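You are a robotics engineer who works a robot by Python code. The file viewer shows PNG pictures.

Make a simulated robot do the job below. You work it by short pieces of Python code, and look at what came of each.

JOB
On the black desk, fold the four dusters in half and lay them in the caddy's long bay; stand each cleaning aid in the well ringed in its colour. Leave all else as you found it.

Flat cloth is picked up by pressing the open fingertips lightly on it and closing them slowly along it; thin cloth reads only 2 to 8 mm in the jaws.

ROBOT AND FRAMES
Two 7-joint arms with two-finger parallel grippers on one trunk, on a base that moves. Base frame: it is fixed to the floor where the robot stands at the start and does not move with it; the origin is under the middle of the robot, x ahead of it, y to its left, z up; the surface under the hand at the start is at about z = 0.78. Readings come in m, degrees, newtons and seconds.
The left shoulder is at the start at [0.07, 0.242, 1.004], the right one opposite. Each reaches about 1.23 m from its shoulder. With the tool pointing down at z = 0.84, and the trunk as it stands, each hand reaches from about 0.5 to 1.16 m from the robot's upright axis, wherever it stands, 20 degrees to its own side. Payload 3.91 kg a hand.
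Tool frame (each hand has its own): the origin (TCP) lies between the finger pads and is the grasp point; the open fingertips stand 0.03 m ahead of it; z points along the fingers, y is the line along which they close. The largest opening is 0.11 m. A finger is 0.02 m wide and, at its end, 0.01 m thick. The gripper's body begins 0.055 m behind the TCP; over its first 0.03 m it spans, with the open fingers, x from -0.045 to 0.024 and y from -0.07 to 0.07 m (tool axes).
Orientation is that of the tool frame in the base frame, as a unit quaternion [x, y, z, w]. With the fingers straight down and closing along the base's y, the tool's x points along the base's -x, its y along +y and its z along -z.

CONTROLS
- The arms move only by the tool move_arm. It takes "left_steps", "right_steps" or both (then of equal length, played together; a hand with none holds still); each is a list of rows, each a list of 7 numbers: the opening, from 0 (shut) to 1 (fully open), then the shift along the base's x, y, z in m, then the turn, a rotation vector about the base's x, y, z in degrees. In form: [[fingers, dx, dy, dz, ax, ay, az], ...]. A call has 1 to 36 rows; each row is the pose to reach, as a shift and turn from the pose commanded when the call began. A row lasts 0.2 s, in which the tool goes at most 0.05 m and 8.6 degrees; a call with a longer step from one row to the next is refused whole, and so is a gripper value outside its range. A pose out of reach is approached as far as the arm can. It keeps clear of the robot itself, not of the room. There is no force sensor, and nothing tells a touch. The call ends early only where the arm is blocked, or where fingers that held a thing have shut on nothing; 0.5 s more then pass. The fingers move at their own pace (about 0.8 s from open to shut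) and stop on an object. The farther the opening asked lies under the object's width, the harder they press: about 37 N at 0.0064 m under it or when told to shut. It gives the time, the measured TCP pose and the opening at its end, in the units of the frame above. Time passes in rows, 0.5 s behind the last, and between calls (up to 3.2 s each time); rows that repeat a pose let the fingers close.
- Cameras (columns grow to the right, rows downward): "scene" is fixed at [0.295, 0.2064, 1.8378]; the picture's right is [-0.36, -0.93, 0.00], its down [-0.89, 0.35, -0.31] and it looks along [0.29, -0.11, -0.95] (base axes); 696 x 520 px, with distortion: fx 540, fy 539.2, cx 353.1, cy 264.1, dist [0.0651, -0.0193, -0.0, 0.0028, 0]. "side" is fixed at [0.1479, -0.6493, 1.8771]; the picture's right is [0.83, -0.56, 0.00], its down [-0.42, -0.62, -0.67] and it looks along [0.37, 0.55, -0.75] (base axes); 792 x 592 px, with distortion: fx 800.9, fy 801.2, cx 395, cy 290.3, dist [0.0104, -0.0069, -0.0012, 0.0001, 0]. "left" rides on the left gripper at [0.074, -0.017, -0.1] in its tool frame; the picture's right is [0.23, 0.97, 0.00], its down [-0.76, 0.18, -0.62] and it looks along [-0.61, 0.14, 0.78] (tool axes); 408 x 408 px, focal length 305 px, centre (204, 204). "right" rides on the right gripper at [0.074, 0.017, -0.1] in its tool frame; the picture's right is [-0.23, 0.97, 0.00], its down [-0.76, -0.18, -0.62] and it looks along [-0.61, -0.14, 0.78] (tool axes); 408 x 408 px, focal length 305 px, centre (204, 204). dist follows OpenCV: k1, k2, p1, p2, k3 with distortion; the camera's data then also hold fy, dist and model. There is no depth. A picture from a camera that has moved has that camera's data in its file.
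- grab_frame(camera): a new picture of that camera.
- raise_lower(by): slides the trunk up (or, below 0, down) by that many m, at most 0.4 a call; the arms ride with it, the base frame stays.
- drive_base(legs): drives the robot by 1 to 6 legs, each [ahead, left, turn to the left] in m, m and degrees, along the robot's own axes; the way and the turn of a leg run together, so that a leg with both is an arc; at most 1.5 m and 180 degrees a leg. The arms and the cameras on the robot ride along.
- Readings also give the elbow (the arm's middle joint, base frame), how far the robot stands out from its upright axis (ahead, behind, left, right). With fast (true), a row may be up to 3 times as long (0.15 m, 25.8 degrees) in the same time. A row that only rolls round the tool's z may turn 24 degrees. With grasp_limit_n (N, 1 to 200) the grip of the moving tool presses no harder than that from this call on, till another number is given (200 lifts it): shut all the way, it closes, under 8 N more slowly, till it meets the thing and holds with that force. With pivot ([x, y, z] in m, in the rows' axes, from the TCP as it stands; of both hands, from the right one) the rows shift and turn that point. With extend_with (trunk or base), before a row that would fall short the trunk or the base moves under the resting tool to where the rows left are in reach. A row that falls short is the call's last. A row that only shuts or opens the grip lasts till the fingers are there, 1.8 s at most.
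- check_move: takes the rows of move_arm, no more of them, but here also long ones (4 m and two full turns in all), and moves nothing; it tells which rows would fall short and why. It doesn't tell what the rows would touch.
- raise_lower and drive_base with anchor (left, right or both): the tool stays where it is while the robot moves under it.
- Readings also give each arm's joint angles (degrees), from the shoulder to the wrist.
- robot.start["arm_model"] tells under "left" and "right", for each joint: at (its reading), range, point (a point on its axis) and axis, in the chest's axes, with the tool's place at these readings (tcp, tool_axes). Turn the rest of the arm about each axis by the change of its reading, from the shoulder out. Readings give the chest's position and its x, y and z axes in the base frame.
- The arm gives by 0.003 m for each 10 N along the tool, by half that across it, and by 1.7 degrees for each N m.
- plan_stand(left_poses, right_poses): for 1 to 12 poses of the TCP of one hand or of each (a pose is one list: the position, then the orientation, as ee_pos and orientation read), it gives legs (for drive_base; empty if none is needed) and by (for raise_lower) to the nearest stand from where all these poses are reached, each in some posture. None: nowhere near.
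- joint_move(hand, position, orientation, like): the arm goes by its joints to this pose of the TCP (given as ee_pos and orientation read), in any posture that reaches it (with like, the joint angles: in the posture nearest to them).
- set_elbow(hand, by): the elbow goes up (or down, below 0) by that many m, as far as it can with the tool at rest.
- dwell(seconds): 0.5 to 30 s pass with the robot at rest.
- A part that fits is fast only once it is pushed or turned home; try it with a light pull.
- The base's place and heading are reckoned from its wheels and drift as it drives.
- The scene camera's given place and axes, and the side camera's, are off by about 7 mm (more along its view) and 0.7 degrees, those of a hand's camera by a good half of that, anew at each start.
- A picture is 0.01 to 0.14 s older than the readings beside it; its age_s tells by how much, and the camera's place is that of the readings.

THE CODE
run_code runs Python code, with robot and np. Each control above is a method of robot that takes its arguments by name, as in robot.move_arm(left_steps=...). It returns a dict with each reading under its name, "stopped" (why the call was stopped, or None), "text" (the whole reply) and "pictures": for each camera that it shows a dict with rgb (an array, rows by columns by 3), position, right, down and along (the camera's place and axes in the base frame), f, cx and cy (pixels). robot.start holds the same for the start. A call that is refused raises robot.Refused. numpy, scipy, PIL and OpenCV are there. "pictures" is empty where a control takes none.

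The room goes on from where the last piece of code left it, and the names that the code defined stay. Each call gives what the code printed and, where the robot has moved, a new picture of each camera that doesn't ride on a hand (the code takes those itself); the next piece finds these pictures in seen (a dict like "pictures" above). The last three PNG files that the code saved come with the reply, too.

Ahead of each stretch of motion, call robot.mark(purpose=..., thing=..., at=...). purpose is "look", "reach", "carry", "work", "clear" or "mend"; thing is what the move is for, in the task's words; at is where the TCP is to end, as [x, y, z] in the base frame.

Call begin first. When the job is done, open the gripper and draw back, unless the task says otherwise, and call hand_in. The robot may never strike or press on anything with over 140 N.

Request:
begin()

```text
The code runs in /workdir/runs/start0.
time_s: 0.0
left_ee_pos: [0.7071, 0.3055, 1.0653]
left_orientation: [-0.001, 1.0, 0.0, -0.001]
left_width: 0.1101
left_joint angles: [122.4, 55.3, -102.8, 106.9, 111.1, -97.9, 51.2]
left_elbow: [0.36, 0.667, 1.178]
right_ee_pos: [0.847, -0.2641, 0.9749]
right_orientation: [0.0, 1.0, 0.0, -0.001]
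right_width: 0.1101
right_joint angles: [104.5, 44.7, -92.9, 90.6, -79.9, 96.8, -133.7]
right_elbow: [0.468, -0.597, 1.105]
trunk travel left (down, up): [-0.449, 0.491]
robot x, y, heading: [-0.0, -0.0009, 0.0]
stands out: [0.91, 0.27, 0.76, 0.68]
chest position: [0.0097, 0.0005, 1.0035]
chest axes: [[1.0, 0.0, -0.0097], [0.0, 1.0, -0.0005], [0.0097, 0.0005, 1.0]]
at 0 s; pictures: scene, side
```

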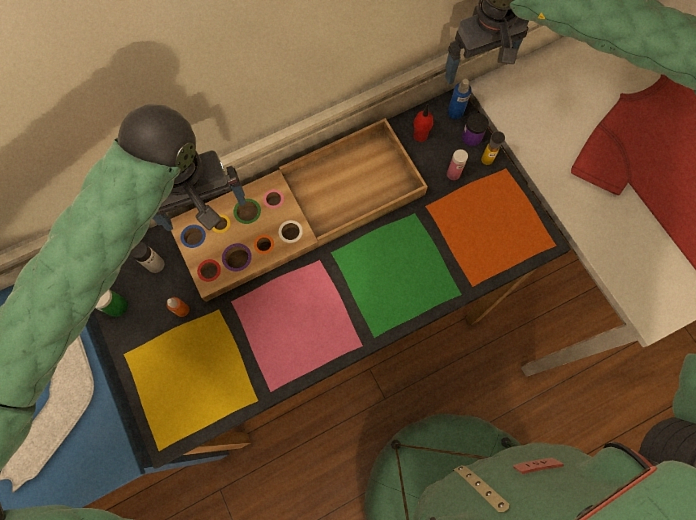

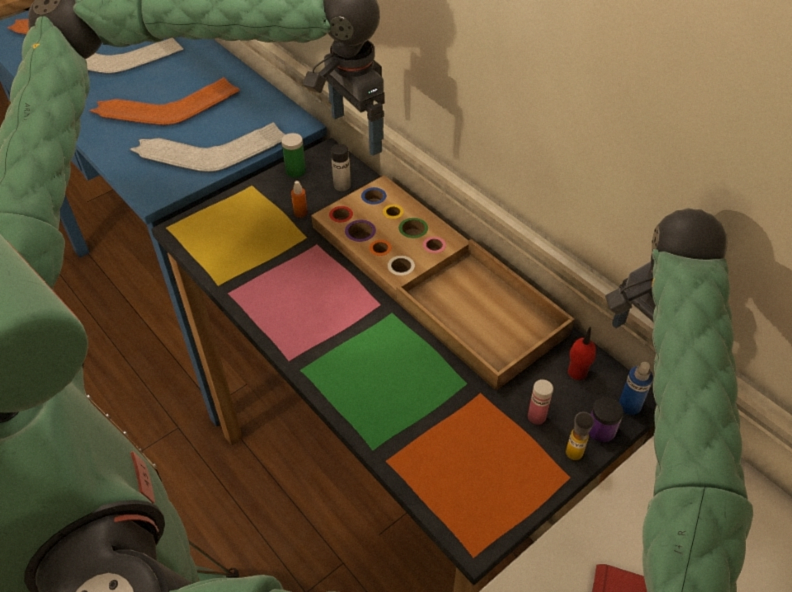

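```python
import numpy as np, cv2, json
from PIL import Image
s=robot.start
for k,v in s.items():
    if k not in('pictures','text'): print(k, v)
for k,p in s['pictures'].items():
    print(k,{a:(b if a!='rgb' else b.shape) for a,b in p.items()})
def save(a,name,box=None,z=1):
    im=Image.fromarray(a)
    if box: im=im.crop(box)
    if z!=1: im=im.resize((int(im.width*z),int(im.height*z)),Image.LANCZOS)
    im.save(name)
P0=s['pictures']
save(P0['scene']['rgb'],'a.png',(80,60,590,480),2.8)
save(P0['side']['rgb'],'b.png',(140,110,680,592),2.6)
```

```text
stopped None
time_s 0.0
left_ee_pos [0.7071, 0.3055, 1.0653]
left_orientation [-0.001, 1.0, 0.0, -0.001]
left_width 0.1101
left_joint angles [122.4, 55.3, -102.8, 106.9, 111.1, -97.9, 51.2]
left_elbow [0.36, 0.667, 1.178]
right_ee_pos [0.847, -0.2641, 0.9749]
right_orientation [0.0, 1.0, 0.0, -0.001]
right_width 0.1101
right_joint angles [104.5, 44.7, -92.9, 90.6, -79.9, 96.8, -133.7]
right_elbow [0.468, -0.597, 1.105]
trunk travel left (down, up) [-0.449, 0.491]
robot x, y, heading [-0.0, -0.0009, 0.0]
stands out [0.91, 0.27, 0.76, 0.68]
chest position [0.0097, 0.0005, 1.0035]
chest axes [[1.0, 0.0, -0.0097], [0.0, 1.0, -0.0005], [0.0097, 0.0005, 1.0]]
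arm_model {'left': {'at': [122.36, 55.31, -102.77, 106.95, 111.1, -97.94, 51.22], 'range': [[-66.0, 170.0], [-23.0, 147.0], [-147.0, 147.0], [2.0, 144.0], [-164.0, 164.0], [-115.0, 115.0], [-172.0, 172.0]], 'point': [[0.0603, 0.1554, 0.0014], [0.0603, 0.242, 0.0015], [0.1378, 0.3754, 0.0517], [0.3481, 0.666, 0.1782], [0.4727, 0.566, 0.2157], [0.683, 0.3044, 0.2662], [0.684, 0.3044, 0.2112]], 'axis': [[0.0, -1.0, -0.0005], [-0.5434, -0.0004, 0.8395], [-0.4778, -0.8221, -0.3097], [0.3773, 0.1263, -0.9174], [-0.6196, 0.7707, -0.1487], [-0.778, -0.6281, -0.014], [-0.0176, -0.0005, 0.9998]], 'slides': [False, False, False, False, False, False, False], 'tcp': [0.6863, 0.3045, 0.0762], 'tool_axes': [[-0.9998, -0.0022, -0.0176], [-0.0023, 1.0, 0.0004], [0.0176, 0.0005, -0.9998]]}, 'right': {'at': [104.46, 44.71, -92.92, 90.59, -79.94, 96.83, -133.74], 'range': [[-66.0, 170.0], [-23.0, 147.0], [-147.0, 147.0], [2.0, 144.0], [-164.0, 164.0], [-115.0, 115.0], [-172.0, 172.0]], 'point': [[0.0603, -0.1564, 0.0013], [0.0603, -0.243, 0.0012], [0.1717, -0.3572, 0.031], [0.4572, -0.5972, 0.1055], [0.5923, -0.5085, 0.1333], [0.8247, -0.2651, 0.1779], [0.8257, -0.2651, 0.1229]], 'axis': [[0.0, -1.0, -0.0005], [0.259, 0.0005, -0.9659], [0.6864, -0.7036, 0.1837], [-0.2241, 0.0357, 0.9739], [0.6847, 0.7169, 0.1313], [-0.722, 0.6918, -0.0122], [0.0174, 0.0006, -0.9998]], 'slides': [False, False, False, False, False, False, False], 'tcp': [0.828, -0.265, -0.0121], 'tool_axes': [[-0.9998, 0.0005, -0.0174], [0.0005, 1.0, 0.0006], [0.0174, 0.0006, -0.9998]]}}
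scene {'position': array([0.295 , 0.2064, 1.8378]), 'right': array([-0.3645, -0.9312,  0.    ]), 'down': array([-0.8853,  0.3465, -0.3103]), 'along': array([ 0.2889, -0.1131, -0.9507]), 'f': 540.0, 'cx': 353.1, 'cy': 264.1, 'fy': 539.2, 'dist': array([ 0.0651, -0.0193, -0.    ,  0.0028,  0.    ]), 'model': 'radial', 'age_s': 0.02, 'rgb': (520, 696, 3)}
right {'position': array([ 0.7732, -0.2465,  1.076 ]), 'right': array([ 0.2298,  0.9732, -0.0011]), 'down': array([ 0.7627, -0.1793,  0.6213]), 'along': array([ 0.6046, -0.1436, -0.7835]), 'f': 305.3, 'cx': 204.0, 'cy': 204.0, 'age_s': 0.04, 'rgb': (408, 408, 3)}
left {'position': array([0.6336, 0.2882, 1.1654]), 'right': array([-2.273e-01,  9.738e-01, -1.000e-04]), 'down': array([0.7629, 0.1781, 0.6215]), 'along': array([ 0.6053,  0.1412, -0.7834]), 'f': 305.3, 'cx': 204.0, 'cy': 204.0, 'age_s': 0.043, 'rgb': (408, 408, 3)}
side {'position': array([ 0.1479, -0.6493,  1.8771]), 'right': array([ 0.8277, -0.5612,  0.    ]), 'down': array([-0.4189, -0.6178, -0.6655]), 'along': array([ 0.3735,  0.5508, -0.7464]), 'f': 800.9, 'cx': 395.0, 'cy': 290.3, 'fy': 801.2, 'dist': array([ 0.0104, -0.0069, -0.0012,  0.0001,  0.    ]), 'model': 'radial', 'age_s': 0.028, 'rgb': (592, 792, 3)}
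at 0 s; pictures: a.png, b.png
```

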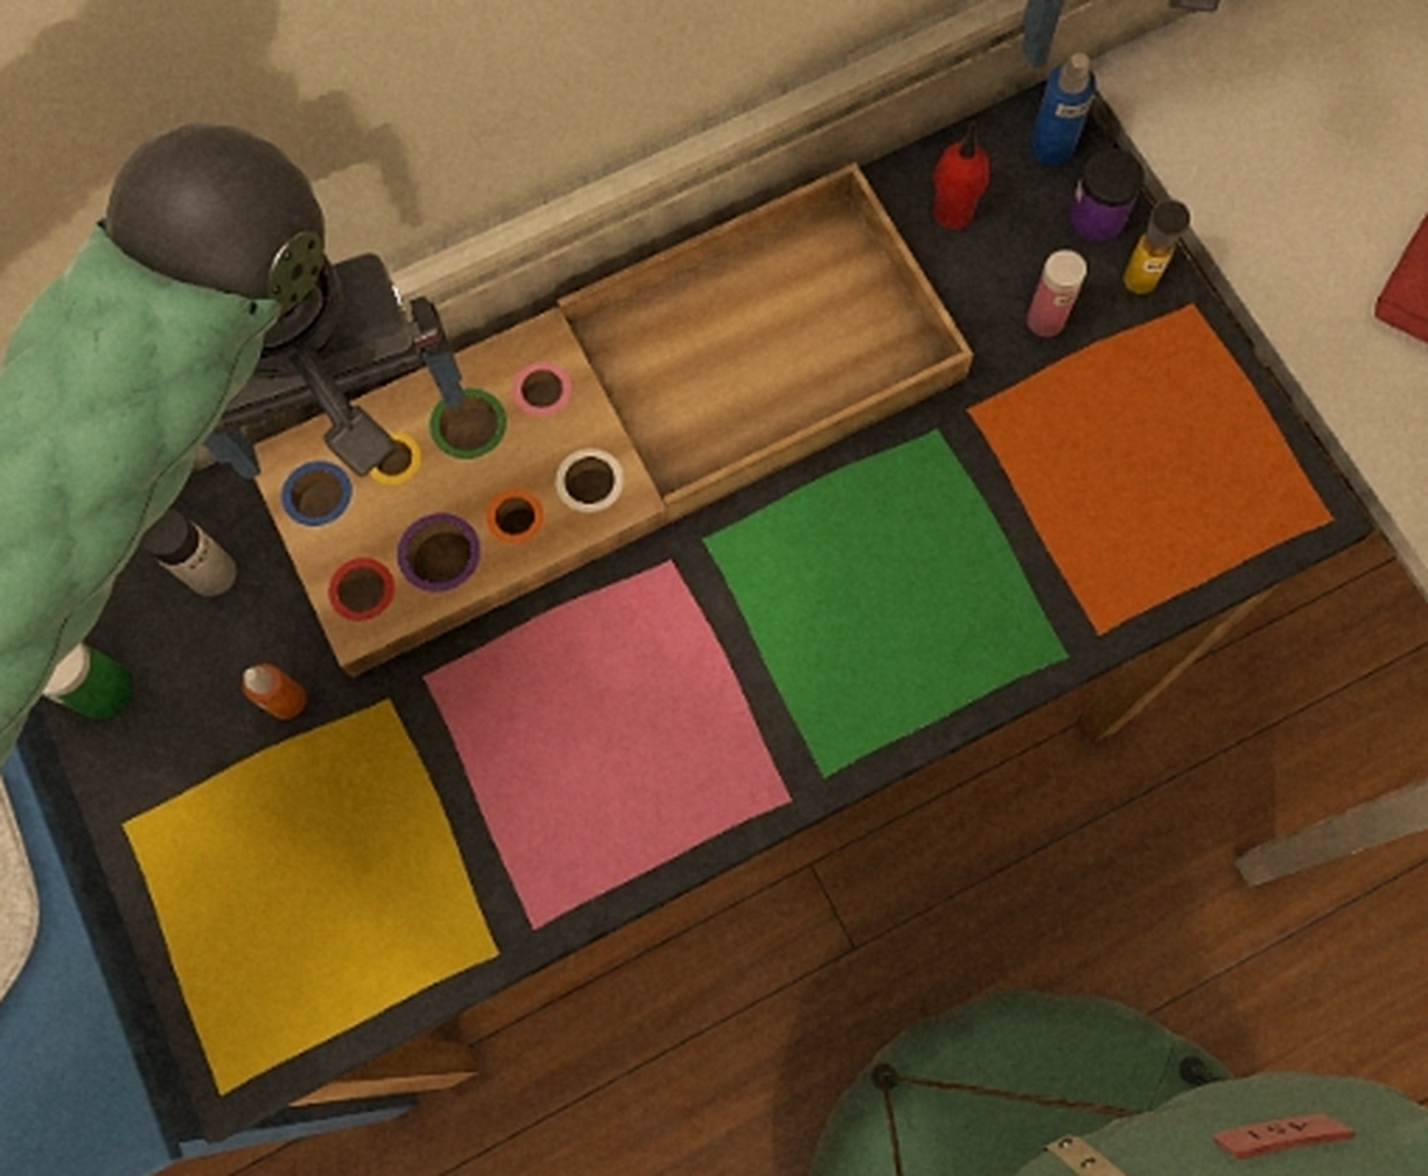

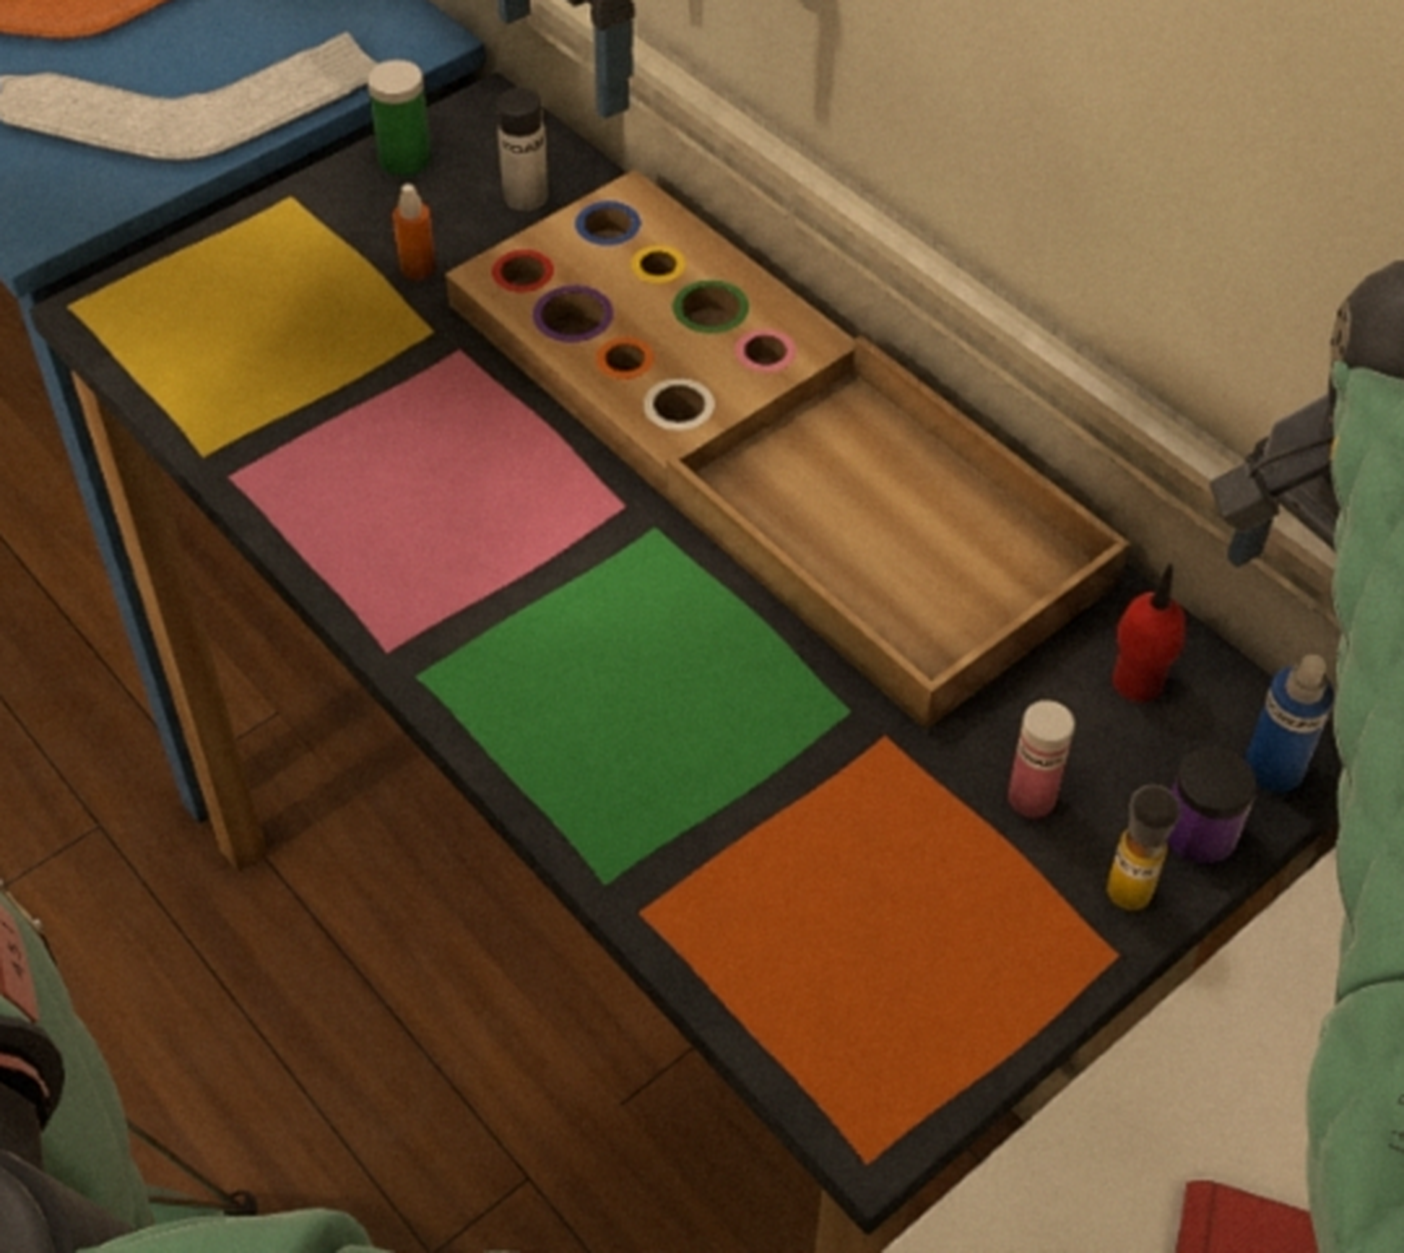

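```python
save(P0['left']['rgb'],'a.png',None,2.5)
save(P0['right']['rgb'],'b.png',None,2.5)
print([m for m in dir(robot) if not m.startswith('_')])
```

```text
['Refused', 'start']
at 0 s; pictures: a.png, b.png
```

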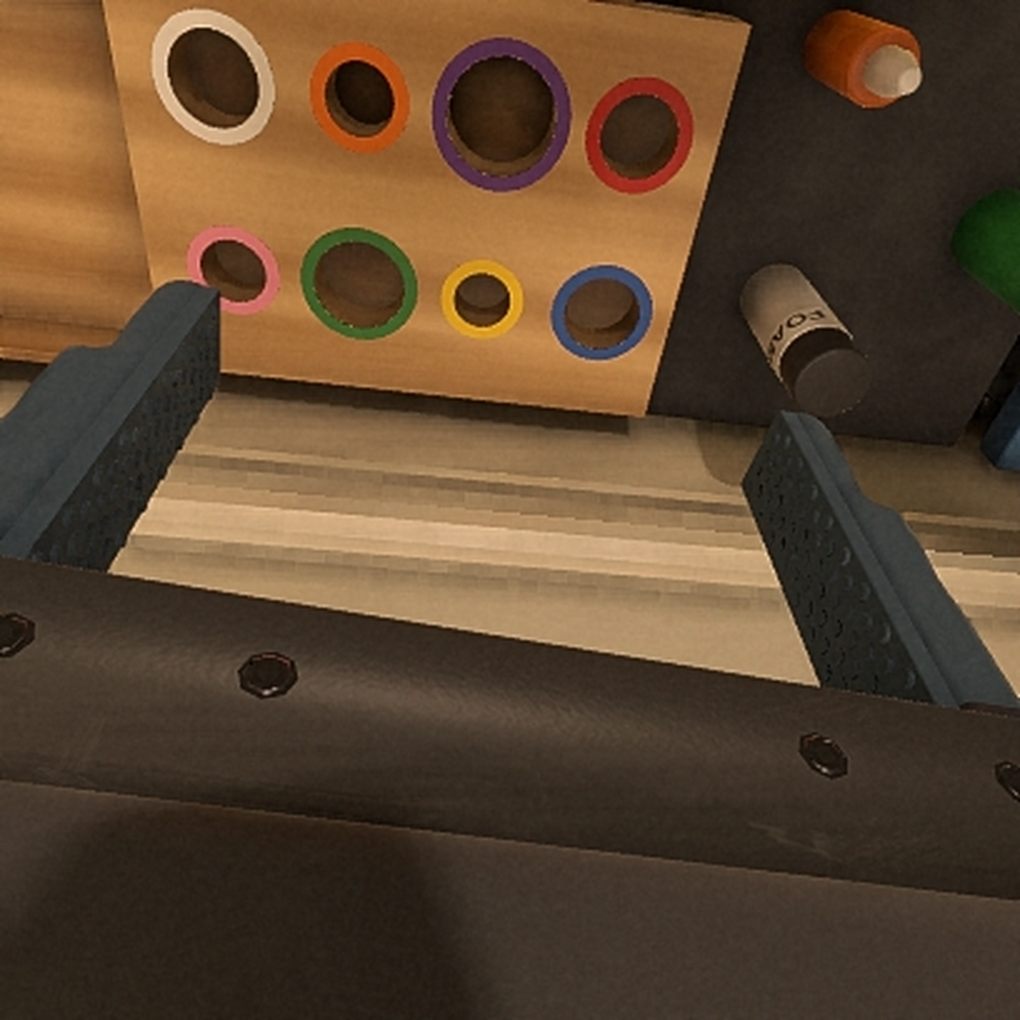

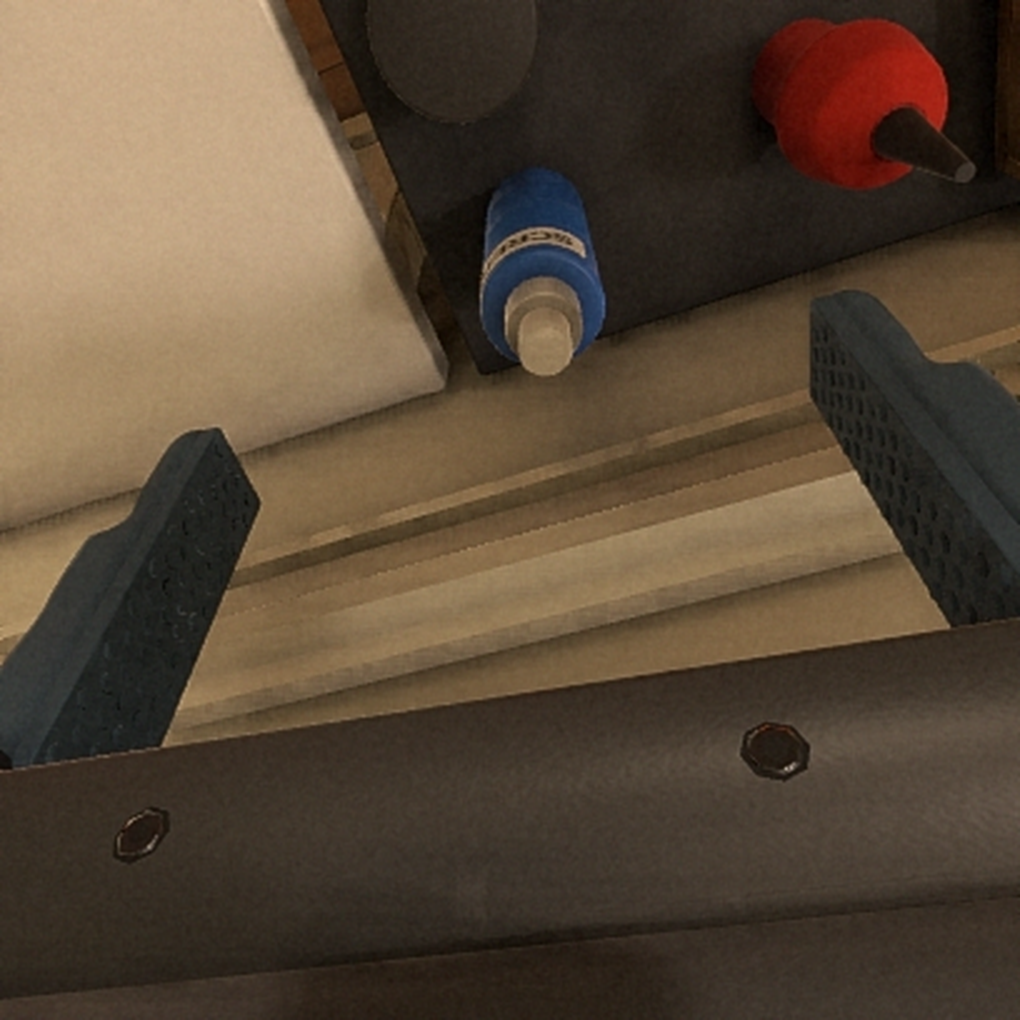

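```python
def Kd(p):
    K=np.array([[p['f'],0,p['cx']],[0,p.get('fy',p['f']),p['cy']],[0,0,1.]])
    return K,np.array(p.get('dist',np.zeros(5)),float)
def Rm(p):
    R=np.array([p['right'],p['down'],p['along']],float)
    u,_,vt=np.linalg.svd(R); return u@vt
def ray(p,uv):
    K,d=Kd(p)
    n=cv2.undistortPoints(np.array(uv,float).reshape(1,1,2),K,d).ravel()
    v=Rm(p).T@np.array([n[0],n[1],1]); return np.array(p['position'],float),v/np.linalg.norm(v)
def onz(p,uv,z):
    o,v=ray(p,uv); return o+v*(z-o[2])/v[2]
def proj(p,X):
    K,d=Kd(p); X=np.array(X,float).reshape(-1,3)
    Xc=(X-np.array(p['position']))@Rm(p).T
    uv,_=cv2.projectPoints(Xc,np.zeros(3),np.zeros(3),K,d); return uv.reshape(-1,2)
def tri(obs):
    A=np.zeros((3,3));b=np.zeros(3);rs=[]
    for p,uv in obs:
        o,v=ray(p,uv);M=np.eye(3)-np.outer(v,v);A+=M;b+=M@o;rs.append((o,M))
    X=np.linalg.solve(A,b); return X,[np.linalg.norm(M@(X-o)) for o,M in rs]
np.set_printoptions(precision=4,suppress=True,linewidth=160)
sc=lambda u,v:((u+.5)/2.8-.5+80,(v+.5)/2.8-.5+60)
sd=lambda u,v:((u+.5)/2.6-.5+140,(v+.5)/2.6-.5+110)
lf=lambda u,v:((u+.5)/2.5-.5,(v+.5)/2.5-.5)
pts={
'Y_fl':(sc(122,824),sd(293,196)),'Y_fr':(sc(390,698),sd(434,331)),'Y_nr':(sc(499,954),sd(204,457)),'Y_nl':(sc(221,1095),sd(69,307)),
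'P_fl':(sc(423,677),sd(460,350)),'P_fr':(sc(672,560),sd(626,507)),'P_nr':(sc(792,800),sd(387,653)),'P_nl':(sc(534,930),sd(229,478)),
'G_fl':(sc(702,539),sd(655,527)),'G_fr':(sc(939,429),sd(851,711)),'G_nr':(sc(1068,657),sd(606,885)),'G_nl':(sc(825,778),sd(416,678)),
'O_fl':(sc(967,410),sd(886,736)),'O_fr':(sc(1194,304),sd(1120,956)),'O_nr':(sc(1334,519),sd(867,1165)),'O_nl':(sc(1100,635),sd(638,913)),
'cad_nl_top':(sc(341,666),sd(446,274)),'cad_fr_top':(sc(857,163),sd(1129,543)),'cad_nr_top':(sc(972,355),sd(931,689)),'cad_nr_bot':(sc(968,375),sd(929,726)),
'bay_fl_top':(sc(558,299),sd(859,337)),
'w_blue':(sc(317,493),sd(608,222),lf(602,312)),'w_yel':(sc(394,458),sd(659,263),lf(482,299)),'w_green':(sc(468,423),sd(710,306),lf(359,283)),'w_pink':(sc(542,388),sd(766,350),lf(233,269)),
'w_red':(sc(362,589),sd(523,270),lf(639,135)),'w_purple':(sc(439,552),sd(573,313),lf(502,114)),'w_orange':(sc(515,516),sd(625,357),lf(360,97)),'w_white':(sc(589,480),sd(679,403),lf(213,77)),
}
for k,v in pts.items():
    X,e=tri([(P0['scene'],v[0]),(P0['side'],v[1])])
    s_=''
    if len(v)>2: s_=str(onz(P0['left'],v[2],X[2]))+str(tri([(P0['scene'],v[0]),(P0['side'],v[1]),(P0['left'],v[2])]))
    print(k,X,np.array(e), onz(P0['scene'],v[0],0.78)[:2],onz(P0['side'],v[1],0.78)[:2],s_)
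```

```text
Y_fl [0.609  0.5591 0.7883] [0.0032 0.0032] [0.6082 0.5622] [0.6159 0.5686] 
Y_fr [0.6258 0.3634 0.7892] [0.0023 0.0023] [0.6263 0.3651] [0.6323 0.3722] 
Y_nr [0.4299 0.3467 0.7872] [0.0018 0.0018] [0.429 0.348] [0.4336 0.3531] 
Y_nl [0.4124 0.541  0.7881] [0.0019 0.0019] [0.4113 0.5439] [0.4163 0.5496] 
P_fl [0.6327 0.3375 0.7869] [0.0023 0.0023] [0.6325 0.3386] [0.6382 0.3439] 
P_fr [0.6505 0.1414 0.7864] [0.002 0.002] [0.6506 0.1414] [0.6556 0.1462] 
P_nr [0.4538 0.1248 0.7858] [0.0013 0.0013] [0.4534 0.1246] [0.4567 0.1289] 
P_nl [0.4361 0.3201 0.7859] [0.0016 0.0016] [0.4353 0.321 ] [0.4393 0.3252] 
G_fl [0.6574 0.1152 0.7864] [0.0016 0.0016] [0.6579 0.115 ] [0.6621 0.1198] 
G_fr [ 0.6745 -0.082   0.7872] [0.0018 0.0018] [ 0.6752 -0.0835] [ 0.6799 -0.0782] 
G_nr [ 0.4783 -0.098   0.7835] [0.0016 0.0016] [ 0.4774 -0.0987] [ 0.481  -0.0963] 
G_nl [0.4598 0.0975 0.7847] [0.0012 0.0012] [0.4593 0.0972] [0.4624 0.1007] 
O_fl [ 0.682  -0.1084  0.785 ] [0.0019 0.0019] [ 0.6818 -0.1094] [ 0.6865 -0.1059] 
O_fr [ 0.6993 -0.3058  0.7852] [0.0016 0.0016] [ 0.6996 -0.3078] [ 0.7037 -0.3042] 
O_nr [ 0.5023 -0.3222  0.7839] [0.0004 0.0004] [ 0.5026 -0.324 ] [ 0.504 -0.321] 
O_nl [ 0.4838 -0.1255  0.7857] [0.0008 0.0008] [ 0.484 -0.127] [ 0.4864 -0.1228] 
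cad_nl_top [0.6508 0.384  0.818 ] [0.0021 0.0021] [0.6618 0.3908] [0.6712 0.4213] 
cad_fr_top [ 0.8861 -0.0996  0.8283] [0.0018 0.0018] [ 0.9122 -0.1137] [ 0.9224 -0.074 ] 
cad_nr_top [ 0.706  -0.1172  0.8266] [0.002 0.002] [ 0.7227 -0.1315] [ 0.7331 -0.0934] 
cad_nr_bot [ 0.707  -0.1196  0.7889] [0.002 0.002] [ 0.7084 -0.1219] [ 0.7139 -0.1152] 
bay_fl_top [0.8593 0.152  0.8272] [0.0008 0.0008] [0.8848 0.1496] [0.8922 0.1883] 
w_blue [0.7807 0.3633 0.8192] [0.0025 0.0025] [0.7966 0.3696] [0.8072 0.4015] [0.7726 0.3656 0.8192](array([0.7781, 0.3641, 0.8189]), [np.float64(0.0005197394839272882), np.float64(0.005215318819477783), np.float64(0.005384215637427895)])
w_yel [0.7873 0.304  0.8187] [0.0027 0.0027] [0.8029 0.308 ] [0.8139 0.3396] [0.7795 0.3082 0.8187](array([0.7858, 0.306 , 0.8163]), [np.float64(0.0014745292805067181), np.float64(0.005345606991292566), np.float64(0.0054803297934580735)])
w_green [0.7938 0.2458 0.8178] [0.0019 0.0019] [0.8101 0.2475] [0.8192 0.2782] [0.7853 0.2503 0.8178](array([0.7924, 0.2476, 0.8147]), [np.float64(0.0016575513998059901), np.float64(0.004716034806908505), np.float64(0.005716683706547634)])
w_pink [0.8011 0.1862 0.8174] [0.002 0.002] [0.8173 0.1858] [0.8266 0.2162] [0.792  0.1925 0.8174](array([0.8002, 0.1884, 0.8131]), [np.float64(0.0020196425417657793), np.float64(0.005034224195576402), np.float64(0.006068000407906362)])
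w_red [0.6993 0.3542 0.8192] [0.0025 0.0025] [0.7122 0.3602] [0.7227 0.3919] [0.6945 0.3572 0.8192](array([0.6974, 0.3549, 0.8201]), [np.float64(0.0011011491632781625), np.float64(0.004306425317397567), np.float64(0.003742606095081615)])
w_purple [0.7063 0.2957 0.8181] [0.0023 0.0023] [0.7191 0.2993] [0.729  0.3301] [0.6999 0.3    0.8181](array([0.7042, 0.2972, 0.8177]), [np.float64(0.0012304355453989907), np.float64(0.004678151385828341), np.float64(0.005017554263713367)])
w_orange [0.7127 0.2367 0.818 ] [0.0024 0.0024] [0.7257 0.2382] [0.7358 0.269 ] [0.707  0.2424 0.818 ](array([0.7116, 0.239 , 0.8156]), [np.float64(0.0019229791924219098), np.float64(0.0046480708382498764), np.float64(0.005021748617435702)])
w_white [0.7196 0.1781 0.8175] [0.0022 0.0022] [0.7328 0.1774] [0.7424 0.2077] [0.7133 0.1842 0.8175](array([0.7185, 0.1802, 0.8145]), [np.float64(0.0018269235938243283), np.float64(0.004576406514028199), np.float64(0.005186806848770699)])
at 0 s; pictures: none, as the robot has not moved
```

```python
def grab(cam,n=1):
    acc=[]
    for i in range(n):
        r=robot.grab_frame(camera=cam); p=r['pictures'][cam]; acc.append(p['rgb'].astype(float))
    p=dict(p); p['rgb']=np.clip(np.mean(acc,0)+.5,0,255).astype(np.uint8); p['read']={k:v for k,v in r.items() if k not in('pictures','text')}
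    return p
A0={c:grab(c,4) for c in ['scene','side','left','right']}
print(A0['left']['read'])
def gam(a,g=0.7): return (255*(a/255.)**g).astype(np.uint8)
save(gam(A0['side']['rgb']),'a.png',(510,310,680,480),7)
save(gam(A0['side']['rgb']),'b.png',(265,120,485,290),6)
save(gam(A0['scene']['rgb']),'c.png',(390,65,530,195),8)
```

```text
{'stopped': None, 'taken': ''}
at 0 s; pictures: a.png, b.png, c.png
```

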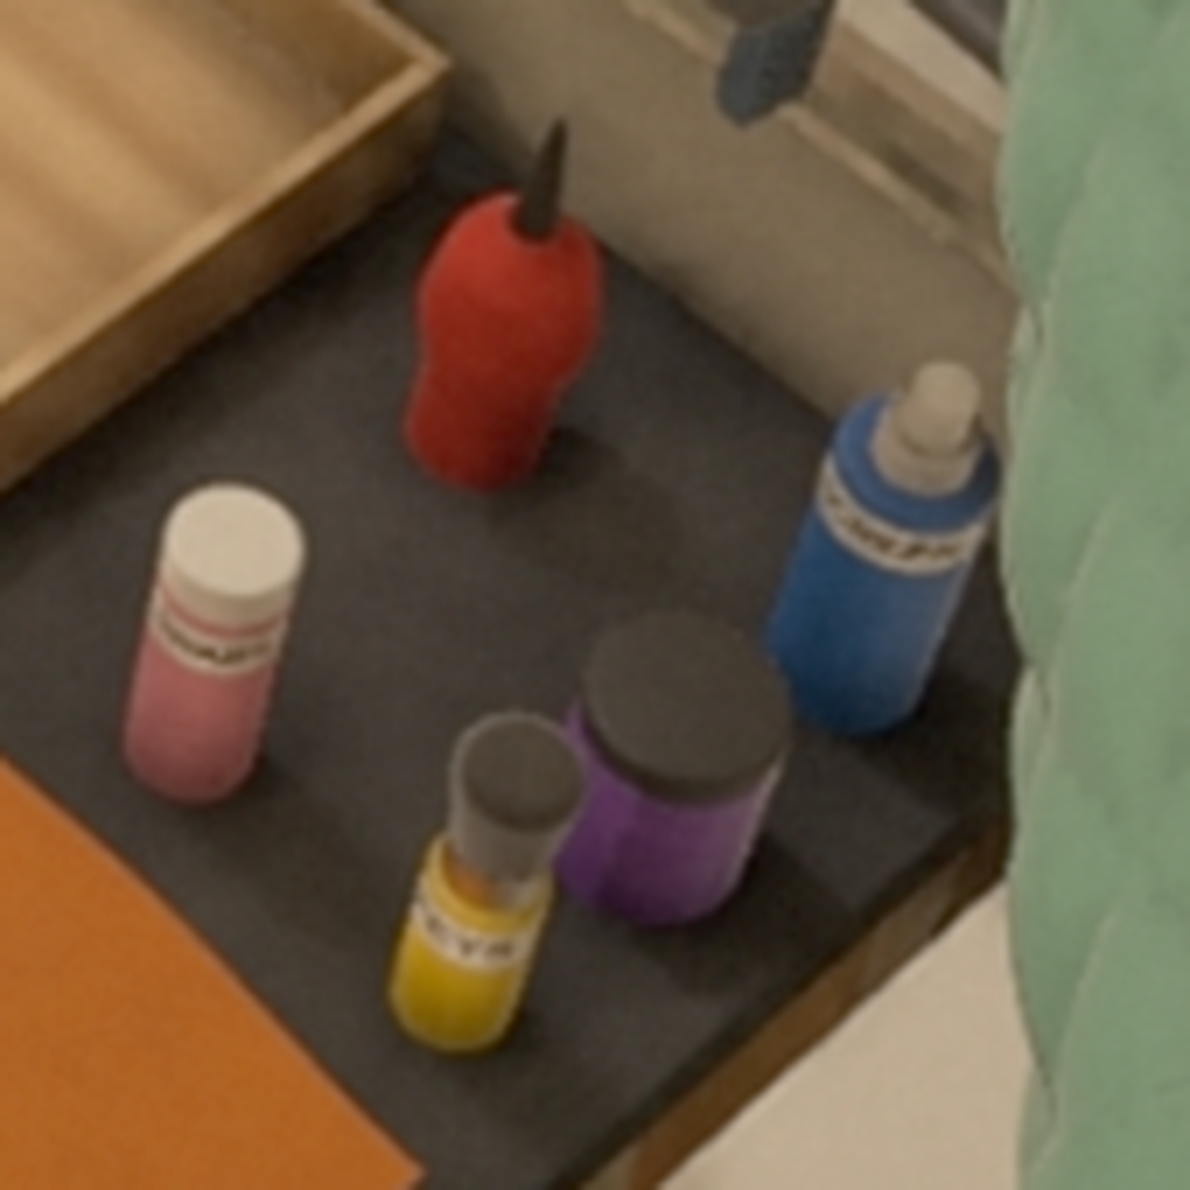

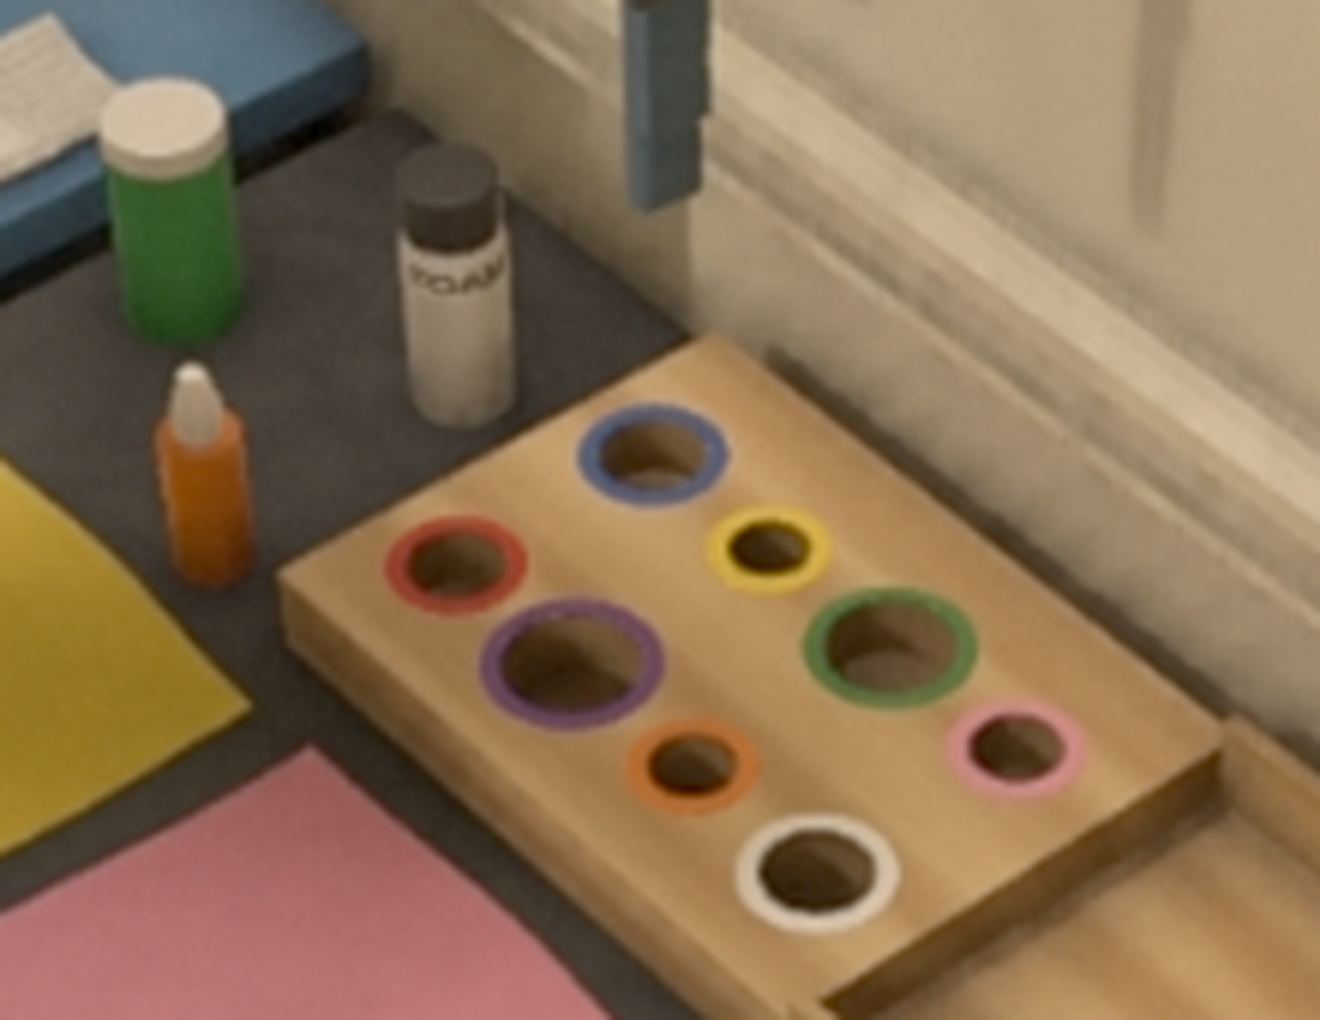

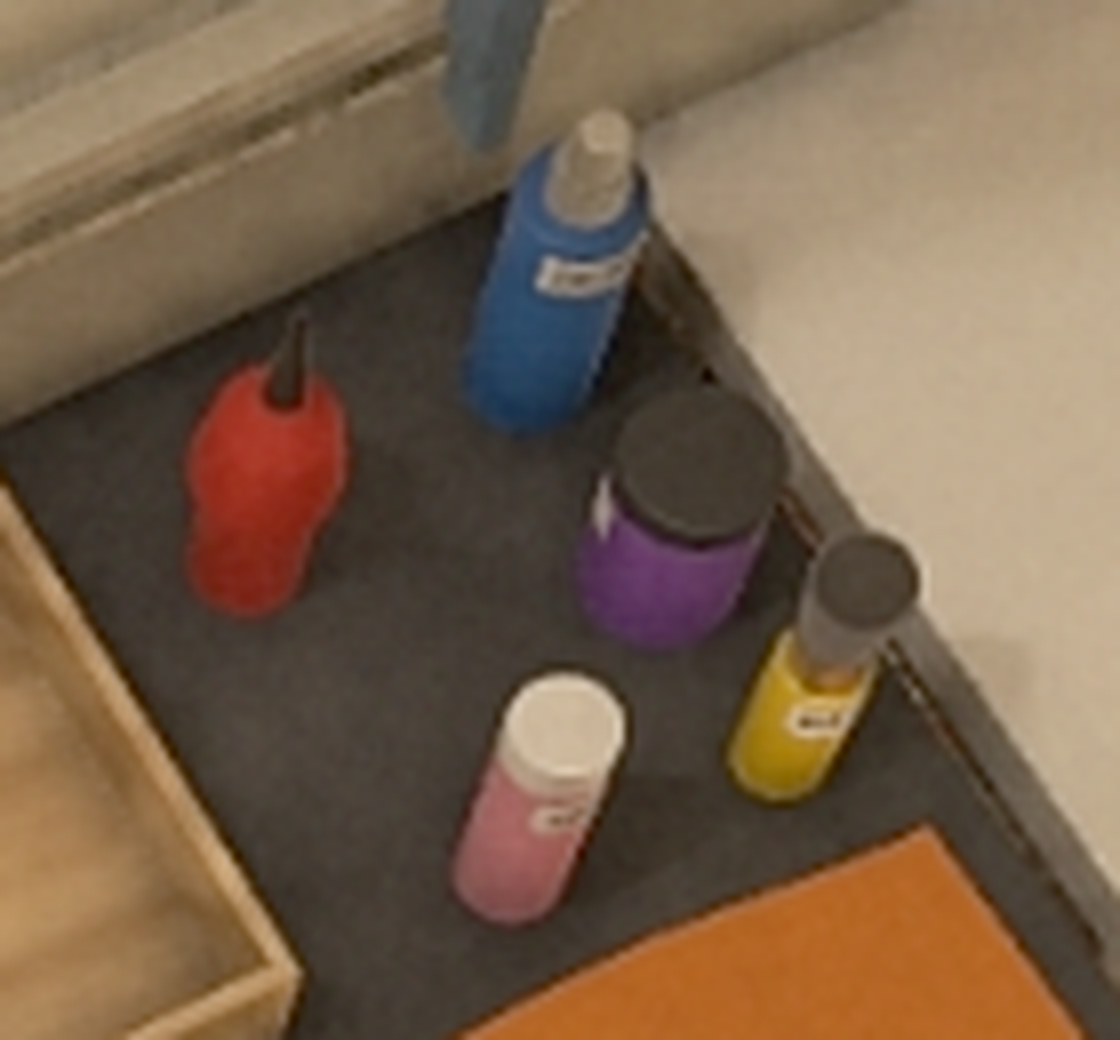

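```python
save(gam(A0['scene']['rgb']),'a.png',(80,90,340,340),5)
save(gam(A0['scene']['rgb']),'b.png',(260,0,540,260),5)
save(gam(A0['side']['rgb']),'c.png',(280,0,420,170),7)
```

```text
at 0 s; pictures: a.png, b.png, c.png
```

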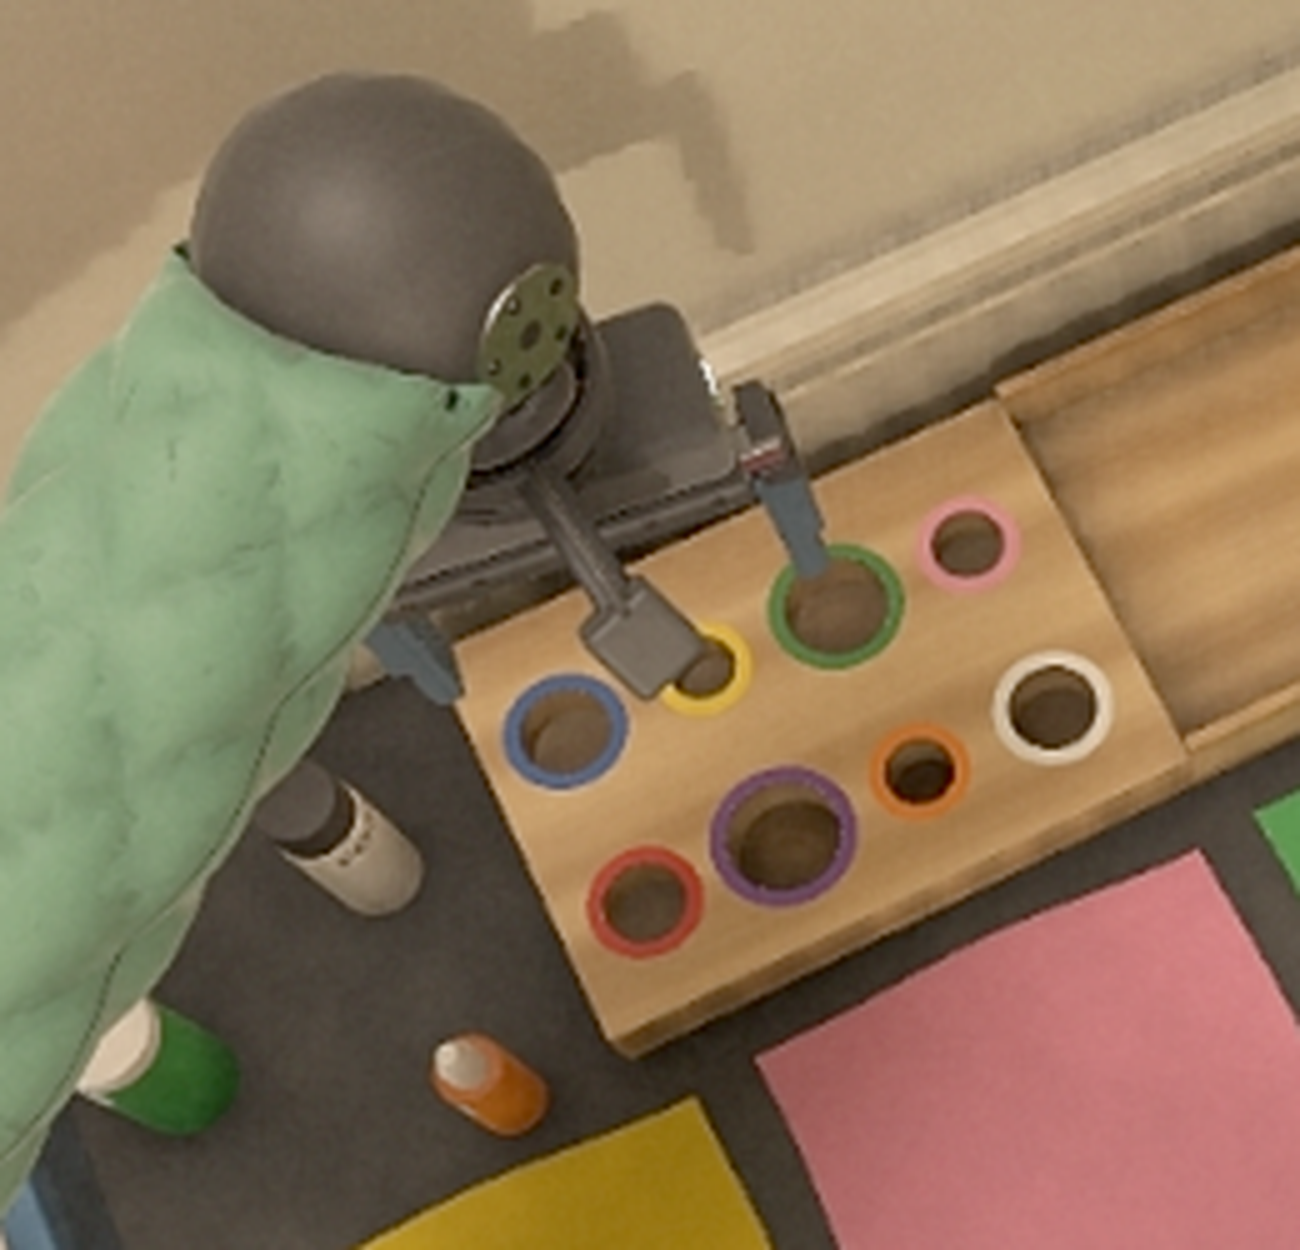

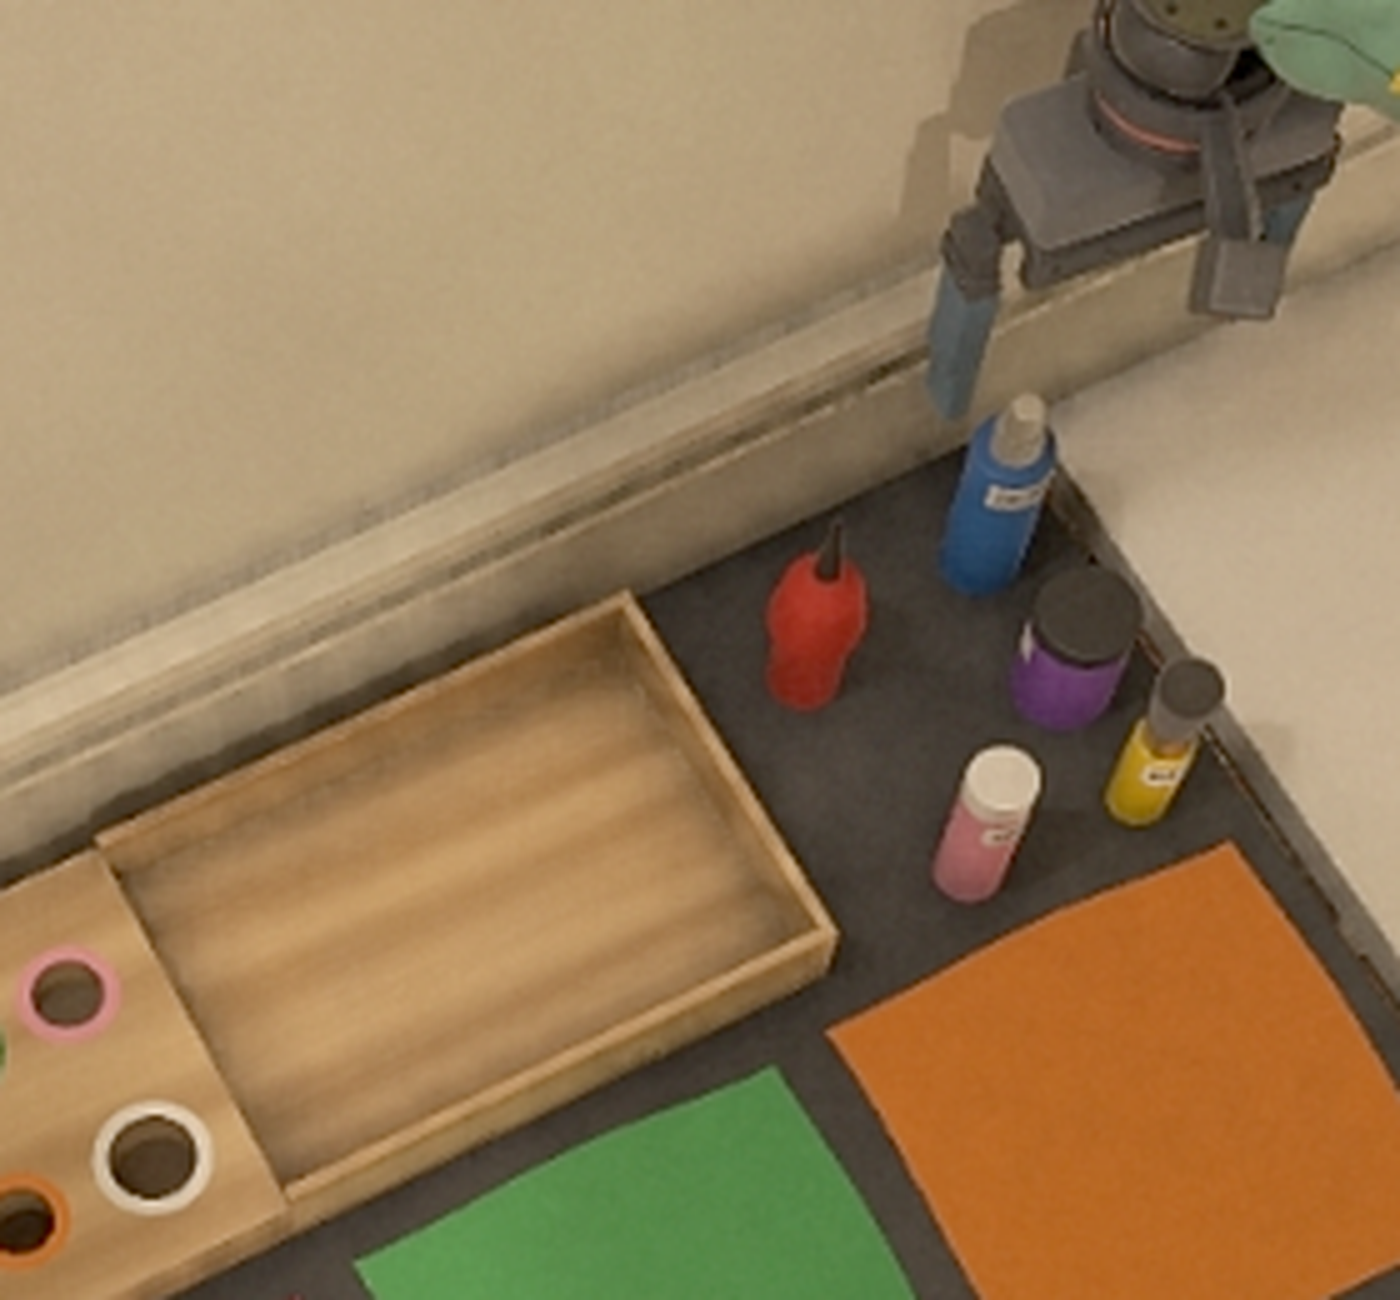

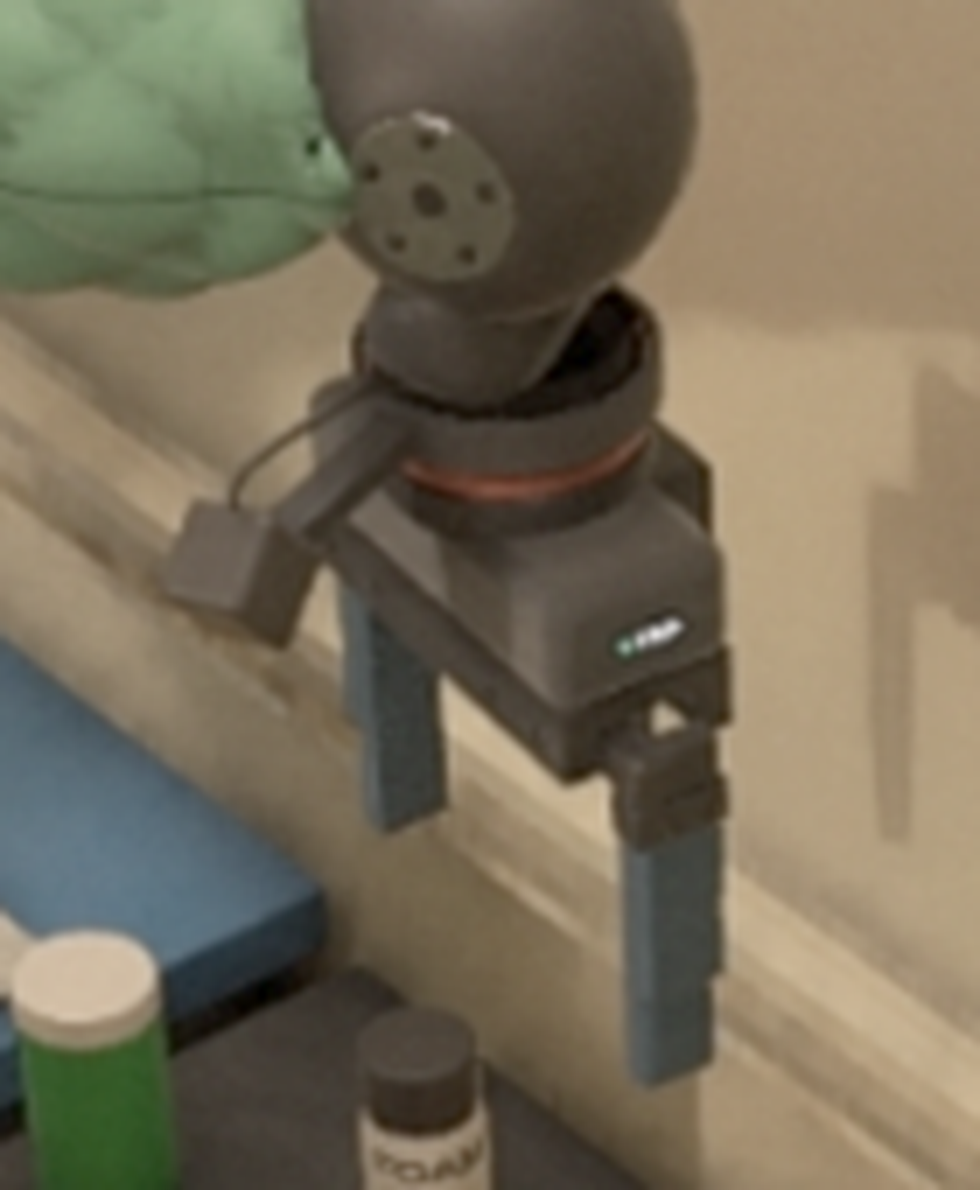

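```python
def cr(x0,y0,z): return lambda u,v:((u+.5)/z-.5+x0,(v+.5)/z-.5+y0)
sa=cr(510,310,7); sb=cr(265,120,6); c8=cr(390,65,8); c5a=cr(80,90,5); c5b=cr(260,0,5); s7=cr(280,0,7)
S,D,L,Rr=A0['scene'],A0['side'],A0['left'],A0['right']
tops={'pink':[(S,c8(565,722)),(D,sa(233,540))],
'yellow':[(S,c8(866,579)),(D,sa(518,772))],
'purple':[(S,c8(700,455)),(D,sa(686,693))],
'blue':[(S,c8(606,131)),(D,sa(946,391)),(Rr,lf(545,348))],
'red':[(S,c8(299,320)),(D,sa(561,122)),(Rr,lf(964,172))],
'orange':[(S,c5a(451,1056)),(D,sb(191,373)),(L,lf(908,80))],
'white':[(D,sb(448,176)),(L,lf(828,381)),(S,c5a(297,805))],
'green':[(D,sb(164,116)),(S,c5a(113,1042))],
'desk_fl':[(D,sb(398,106)),(L,lf(957,445))],
'desk_fr':[(Rr,lf(481,375)),(S,c8(590,155))],
'white_fl':[(Rr,lf(447,385)),(S,c8(640,128))],
'blue_tab':[(D,sb(365,38)),(L,lf(1003,468))],
'desk_nr':[(S,sc(1372,533)),(D,sd(866,1222))],
}
for k,v in tops.items():
    X,e=tri(v); print(k,X,np.array(e))
th=np.radians(6.0); U=np.array([np.cos(th),np.sin(th),0]); V=np.array([-np.sin(th),np.cos(th),0]); Z=np.array([0,0,1.])
# unwarp cameras onto the vertical plane u=u0 to compare rail lines
def unwarp_wall(p,u0,v0,v1):
    zs=np.arange(1.05,0.7,-0.0005); vs=np.linspace(v0,v1,150)
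    G=u0*U[None,None]+vs[None,:,None]*V+zs[:,None,None]*Z
    uv=proj(p,G.reshape(-1,3)).reshape(len(zs),len(vs),2).astype(np.float32)
    return cv2.remap(p['rgb'],uv[...,0],uv[...,1],cv2.INTER_LINEAR)
ims=[]
for u0 in (0.88,0.895,0.91):
    ims+= [unwarp_wall(S,u0,-0.05,-0.15),unwarp_wall(D,u0,0.05,-0.05),unwarp_wall(Rr,u0,-0.33,-0.38),np.zeros((700,10,3),np.uint8)]
save(gam(np.hstack([i[:700] for i in ims])),'a.png')
for k in ['cad_fr_top','cad_nr_top','cad_nl_top','bay_fl_top']:
    X,_=tri([(S,pts[k][0]),(D,pts[k][1])]); print(k,X@U,X@V,X[2])
```

```text
pink [ 0.728  -0.194   0.8676] [0.0009 0.0009]
yellow [ 0.7325 -0.2762  0.8775] [0.001 0.001]
purple [ 0.797  -0.2691  0.8436] [0.0007 0.0007]
blue [ 0.8651 -0.2614  0.8943] [0.001  0.0025 0.0033]
red [ 0.8393 -0.1648  0.905 ] [0.002  0.0035 0.0017]
orange [0.6487 0.4304 0.8697] [0.0027 0.0031 0.0006]
white [0.758  0.4537 0.8826] [0.0053 0.003  0.0027]
green [0.6987 0.5399 0.8777] [0.0057 0.0057]
desk_fl [0.812  0.5841 0.8074] [0.0047 0.0047]
desk_fr [ 0.9002 -0.288   0.8284] [0.0003 0.0003]
white_fl [ 0.8962 -0.2988  0.839 ] [0. 0.]
blue_tab [0.8063 0.5941 0.8339] [0.0045 0.0045]
desk_nr [ 0.4839 -0.3451  0.7787] [0.0007 0.0007]
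cad_fr_top 0.8708497332609457 -0.19171439876231047 0.8283004981955813
cad_nr_top 0.6899208377088796 -0.19031330683580058 0.8265661879731193
cad_nl_top 0.6873941856166087 0.3138367277100205 0.8179560292709307
bay_fl_top 0.870481897675052 0.0613766984416087 0.827214836362875
at 0 s; pictures: a.png
```

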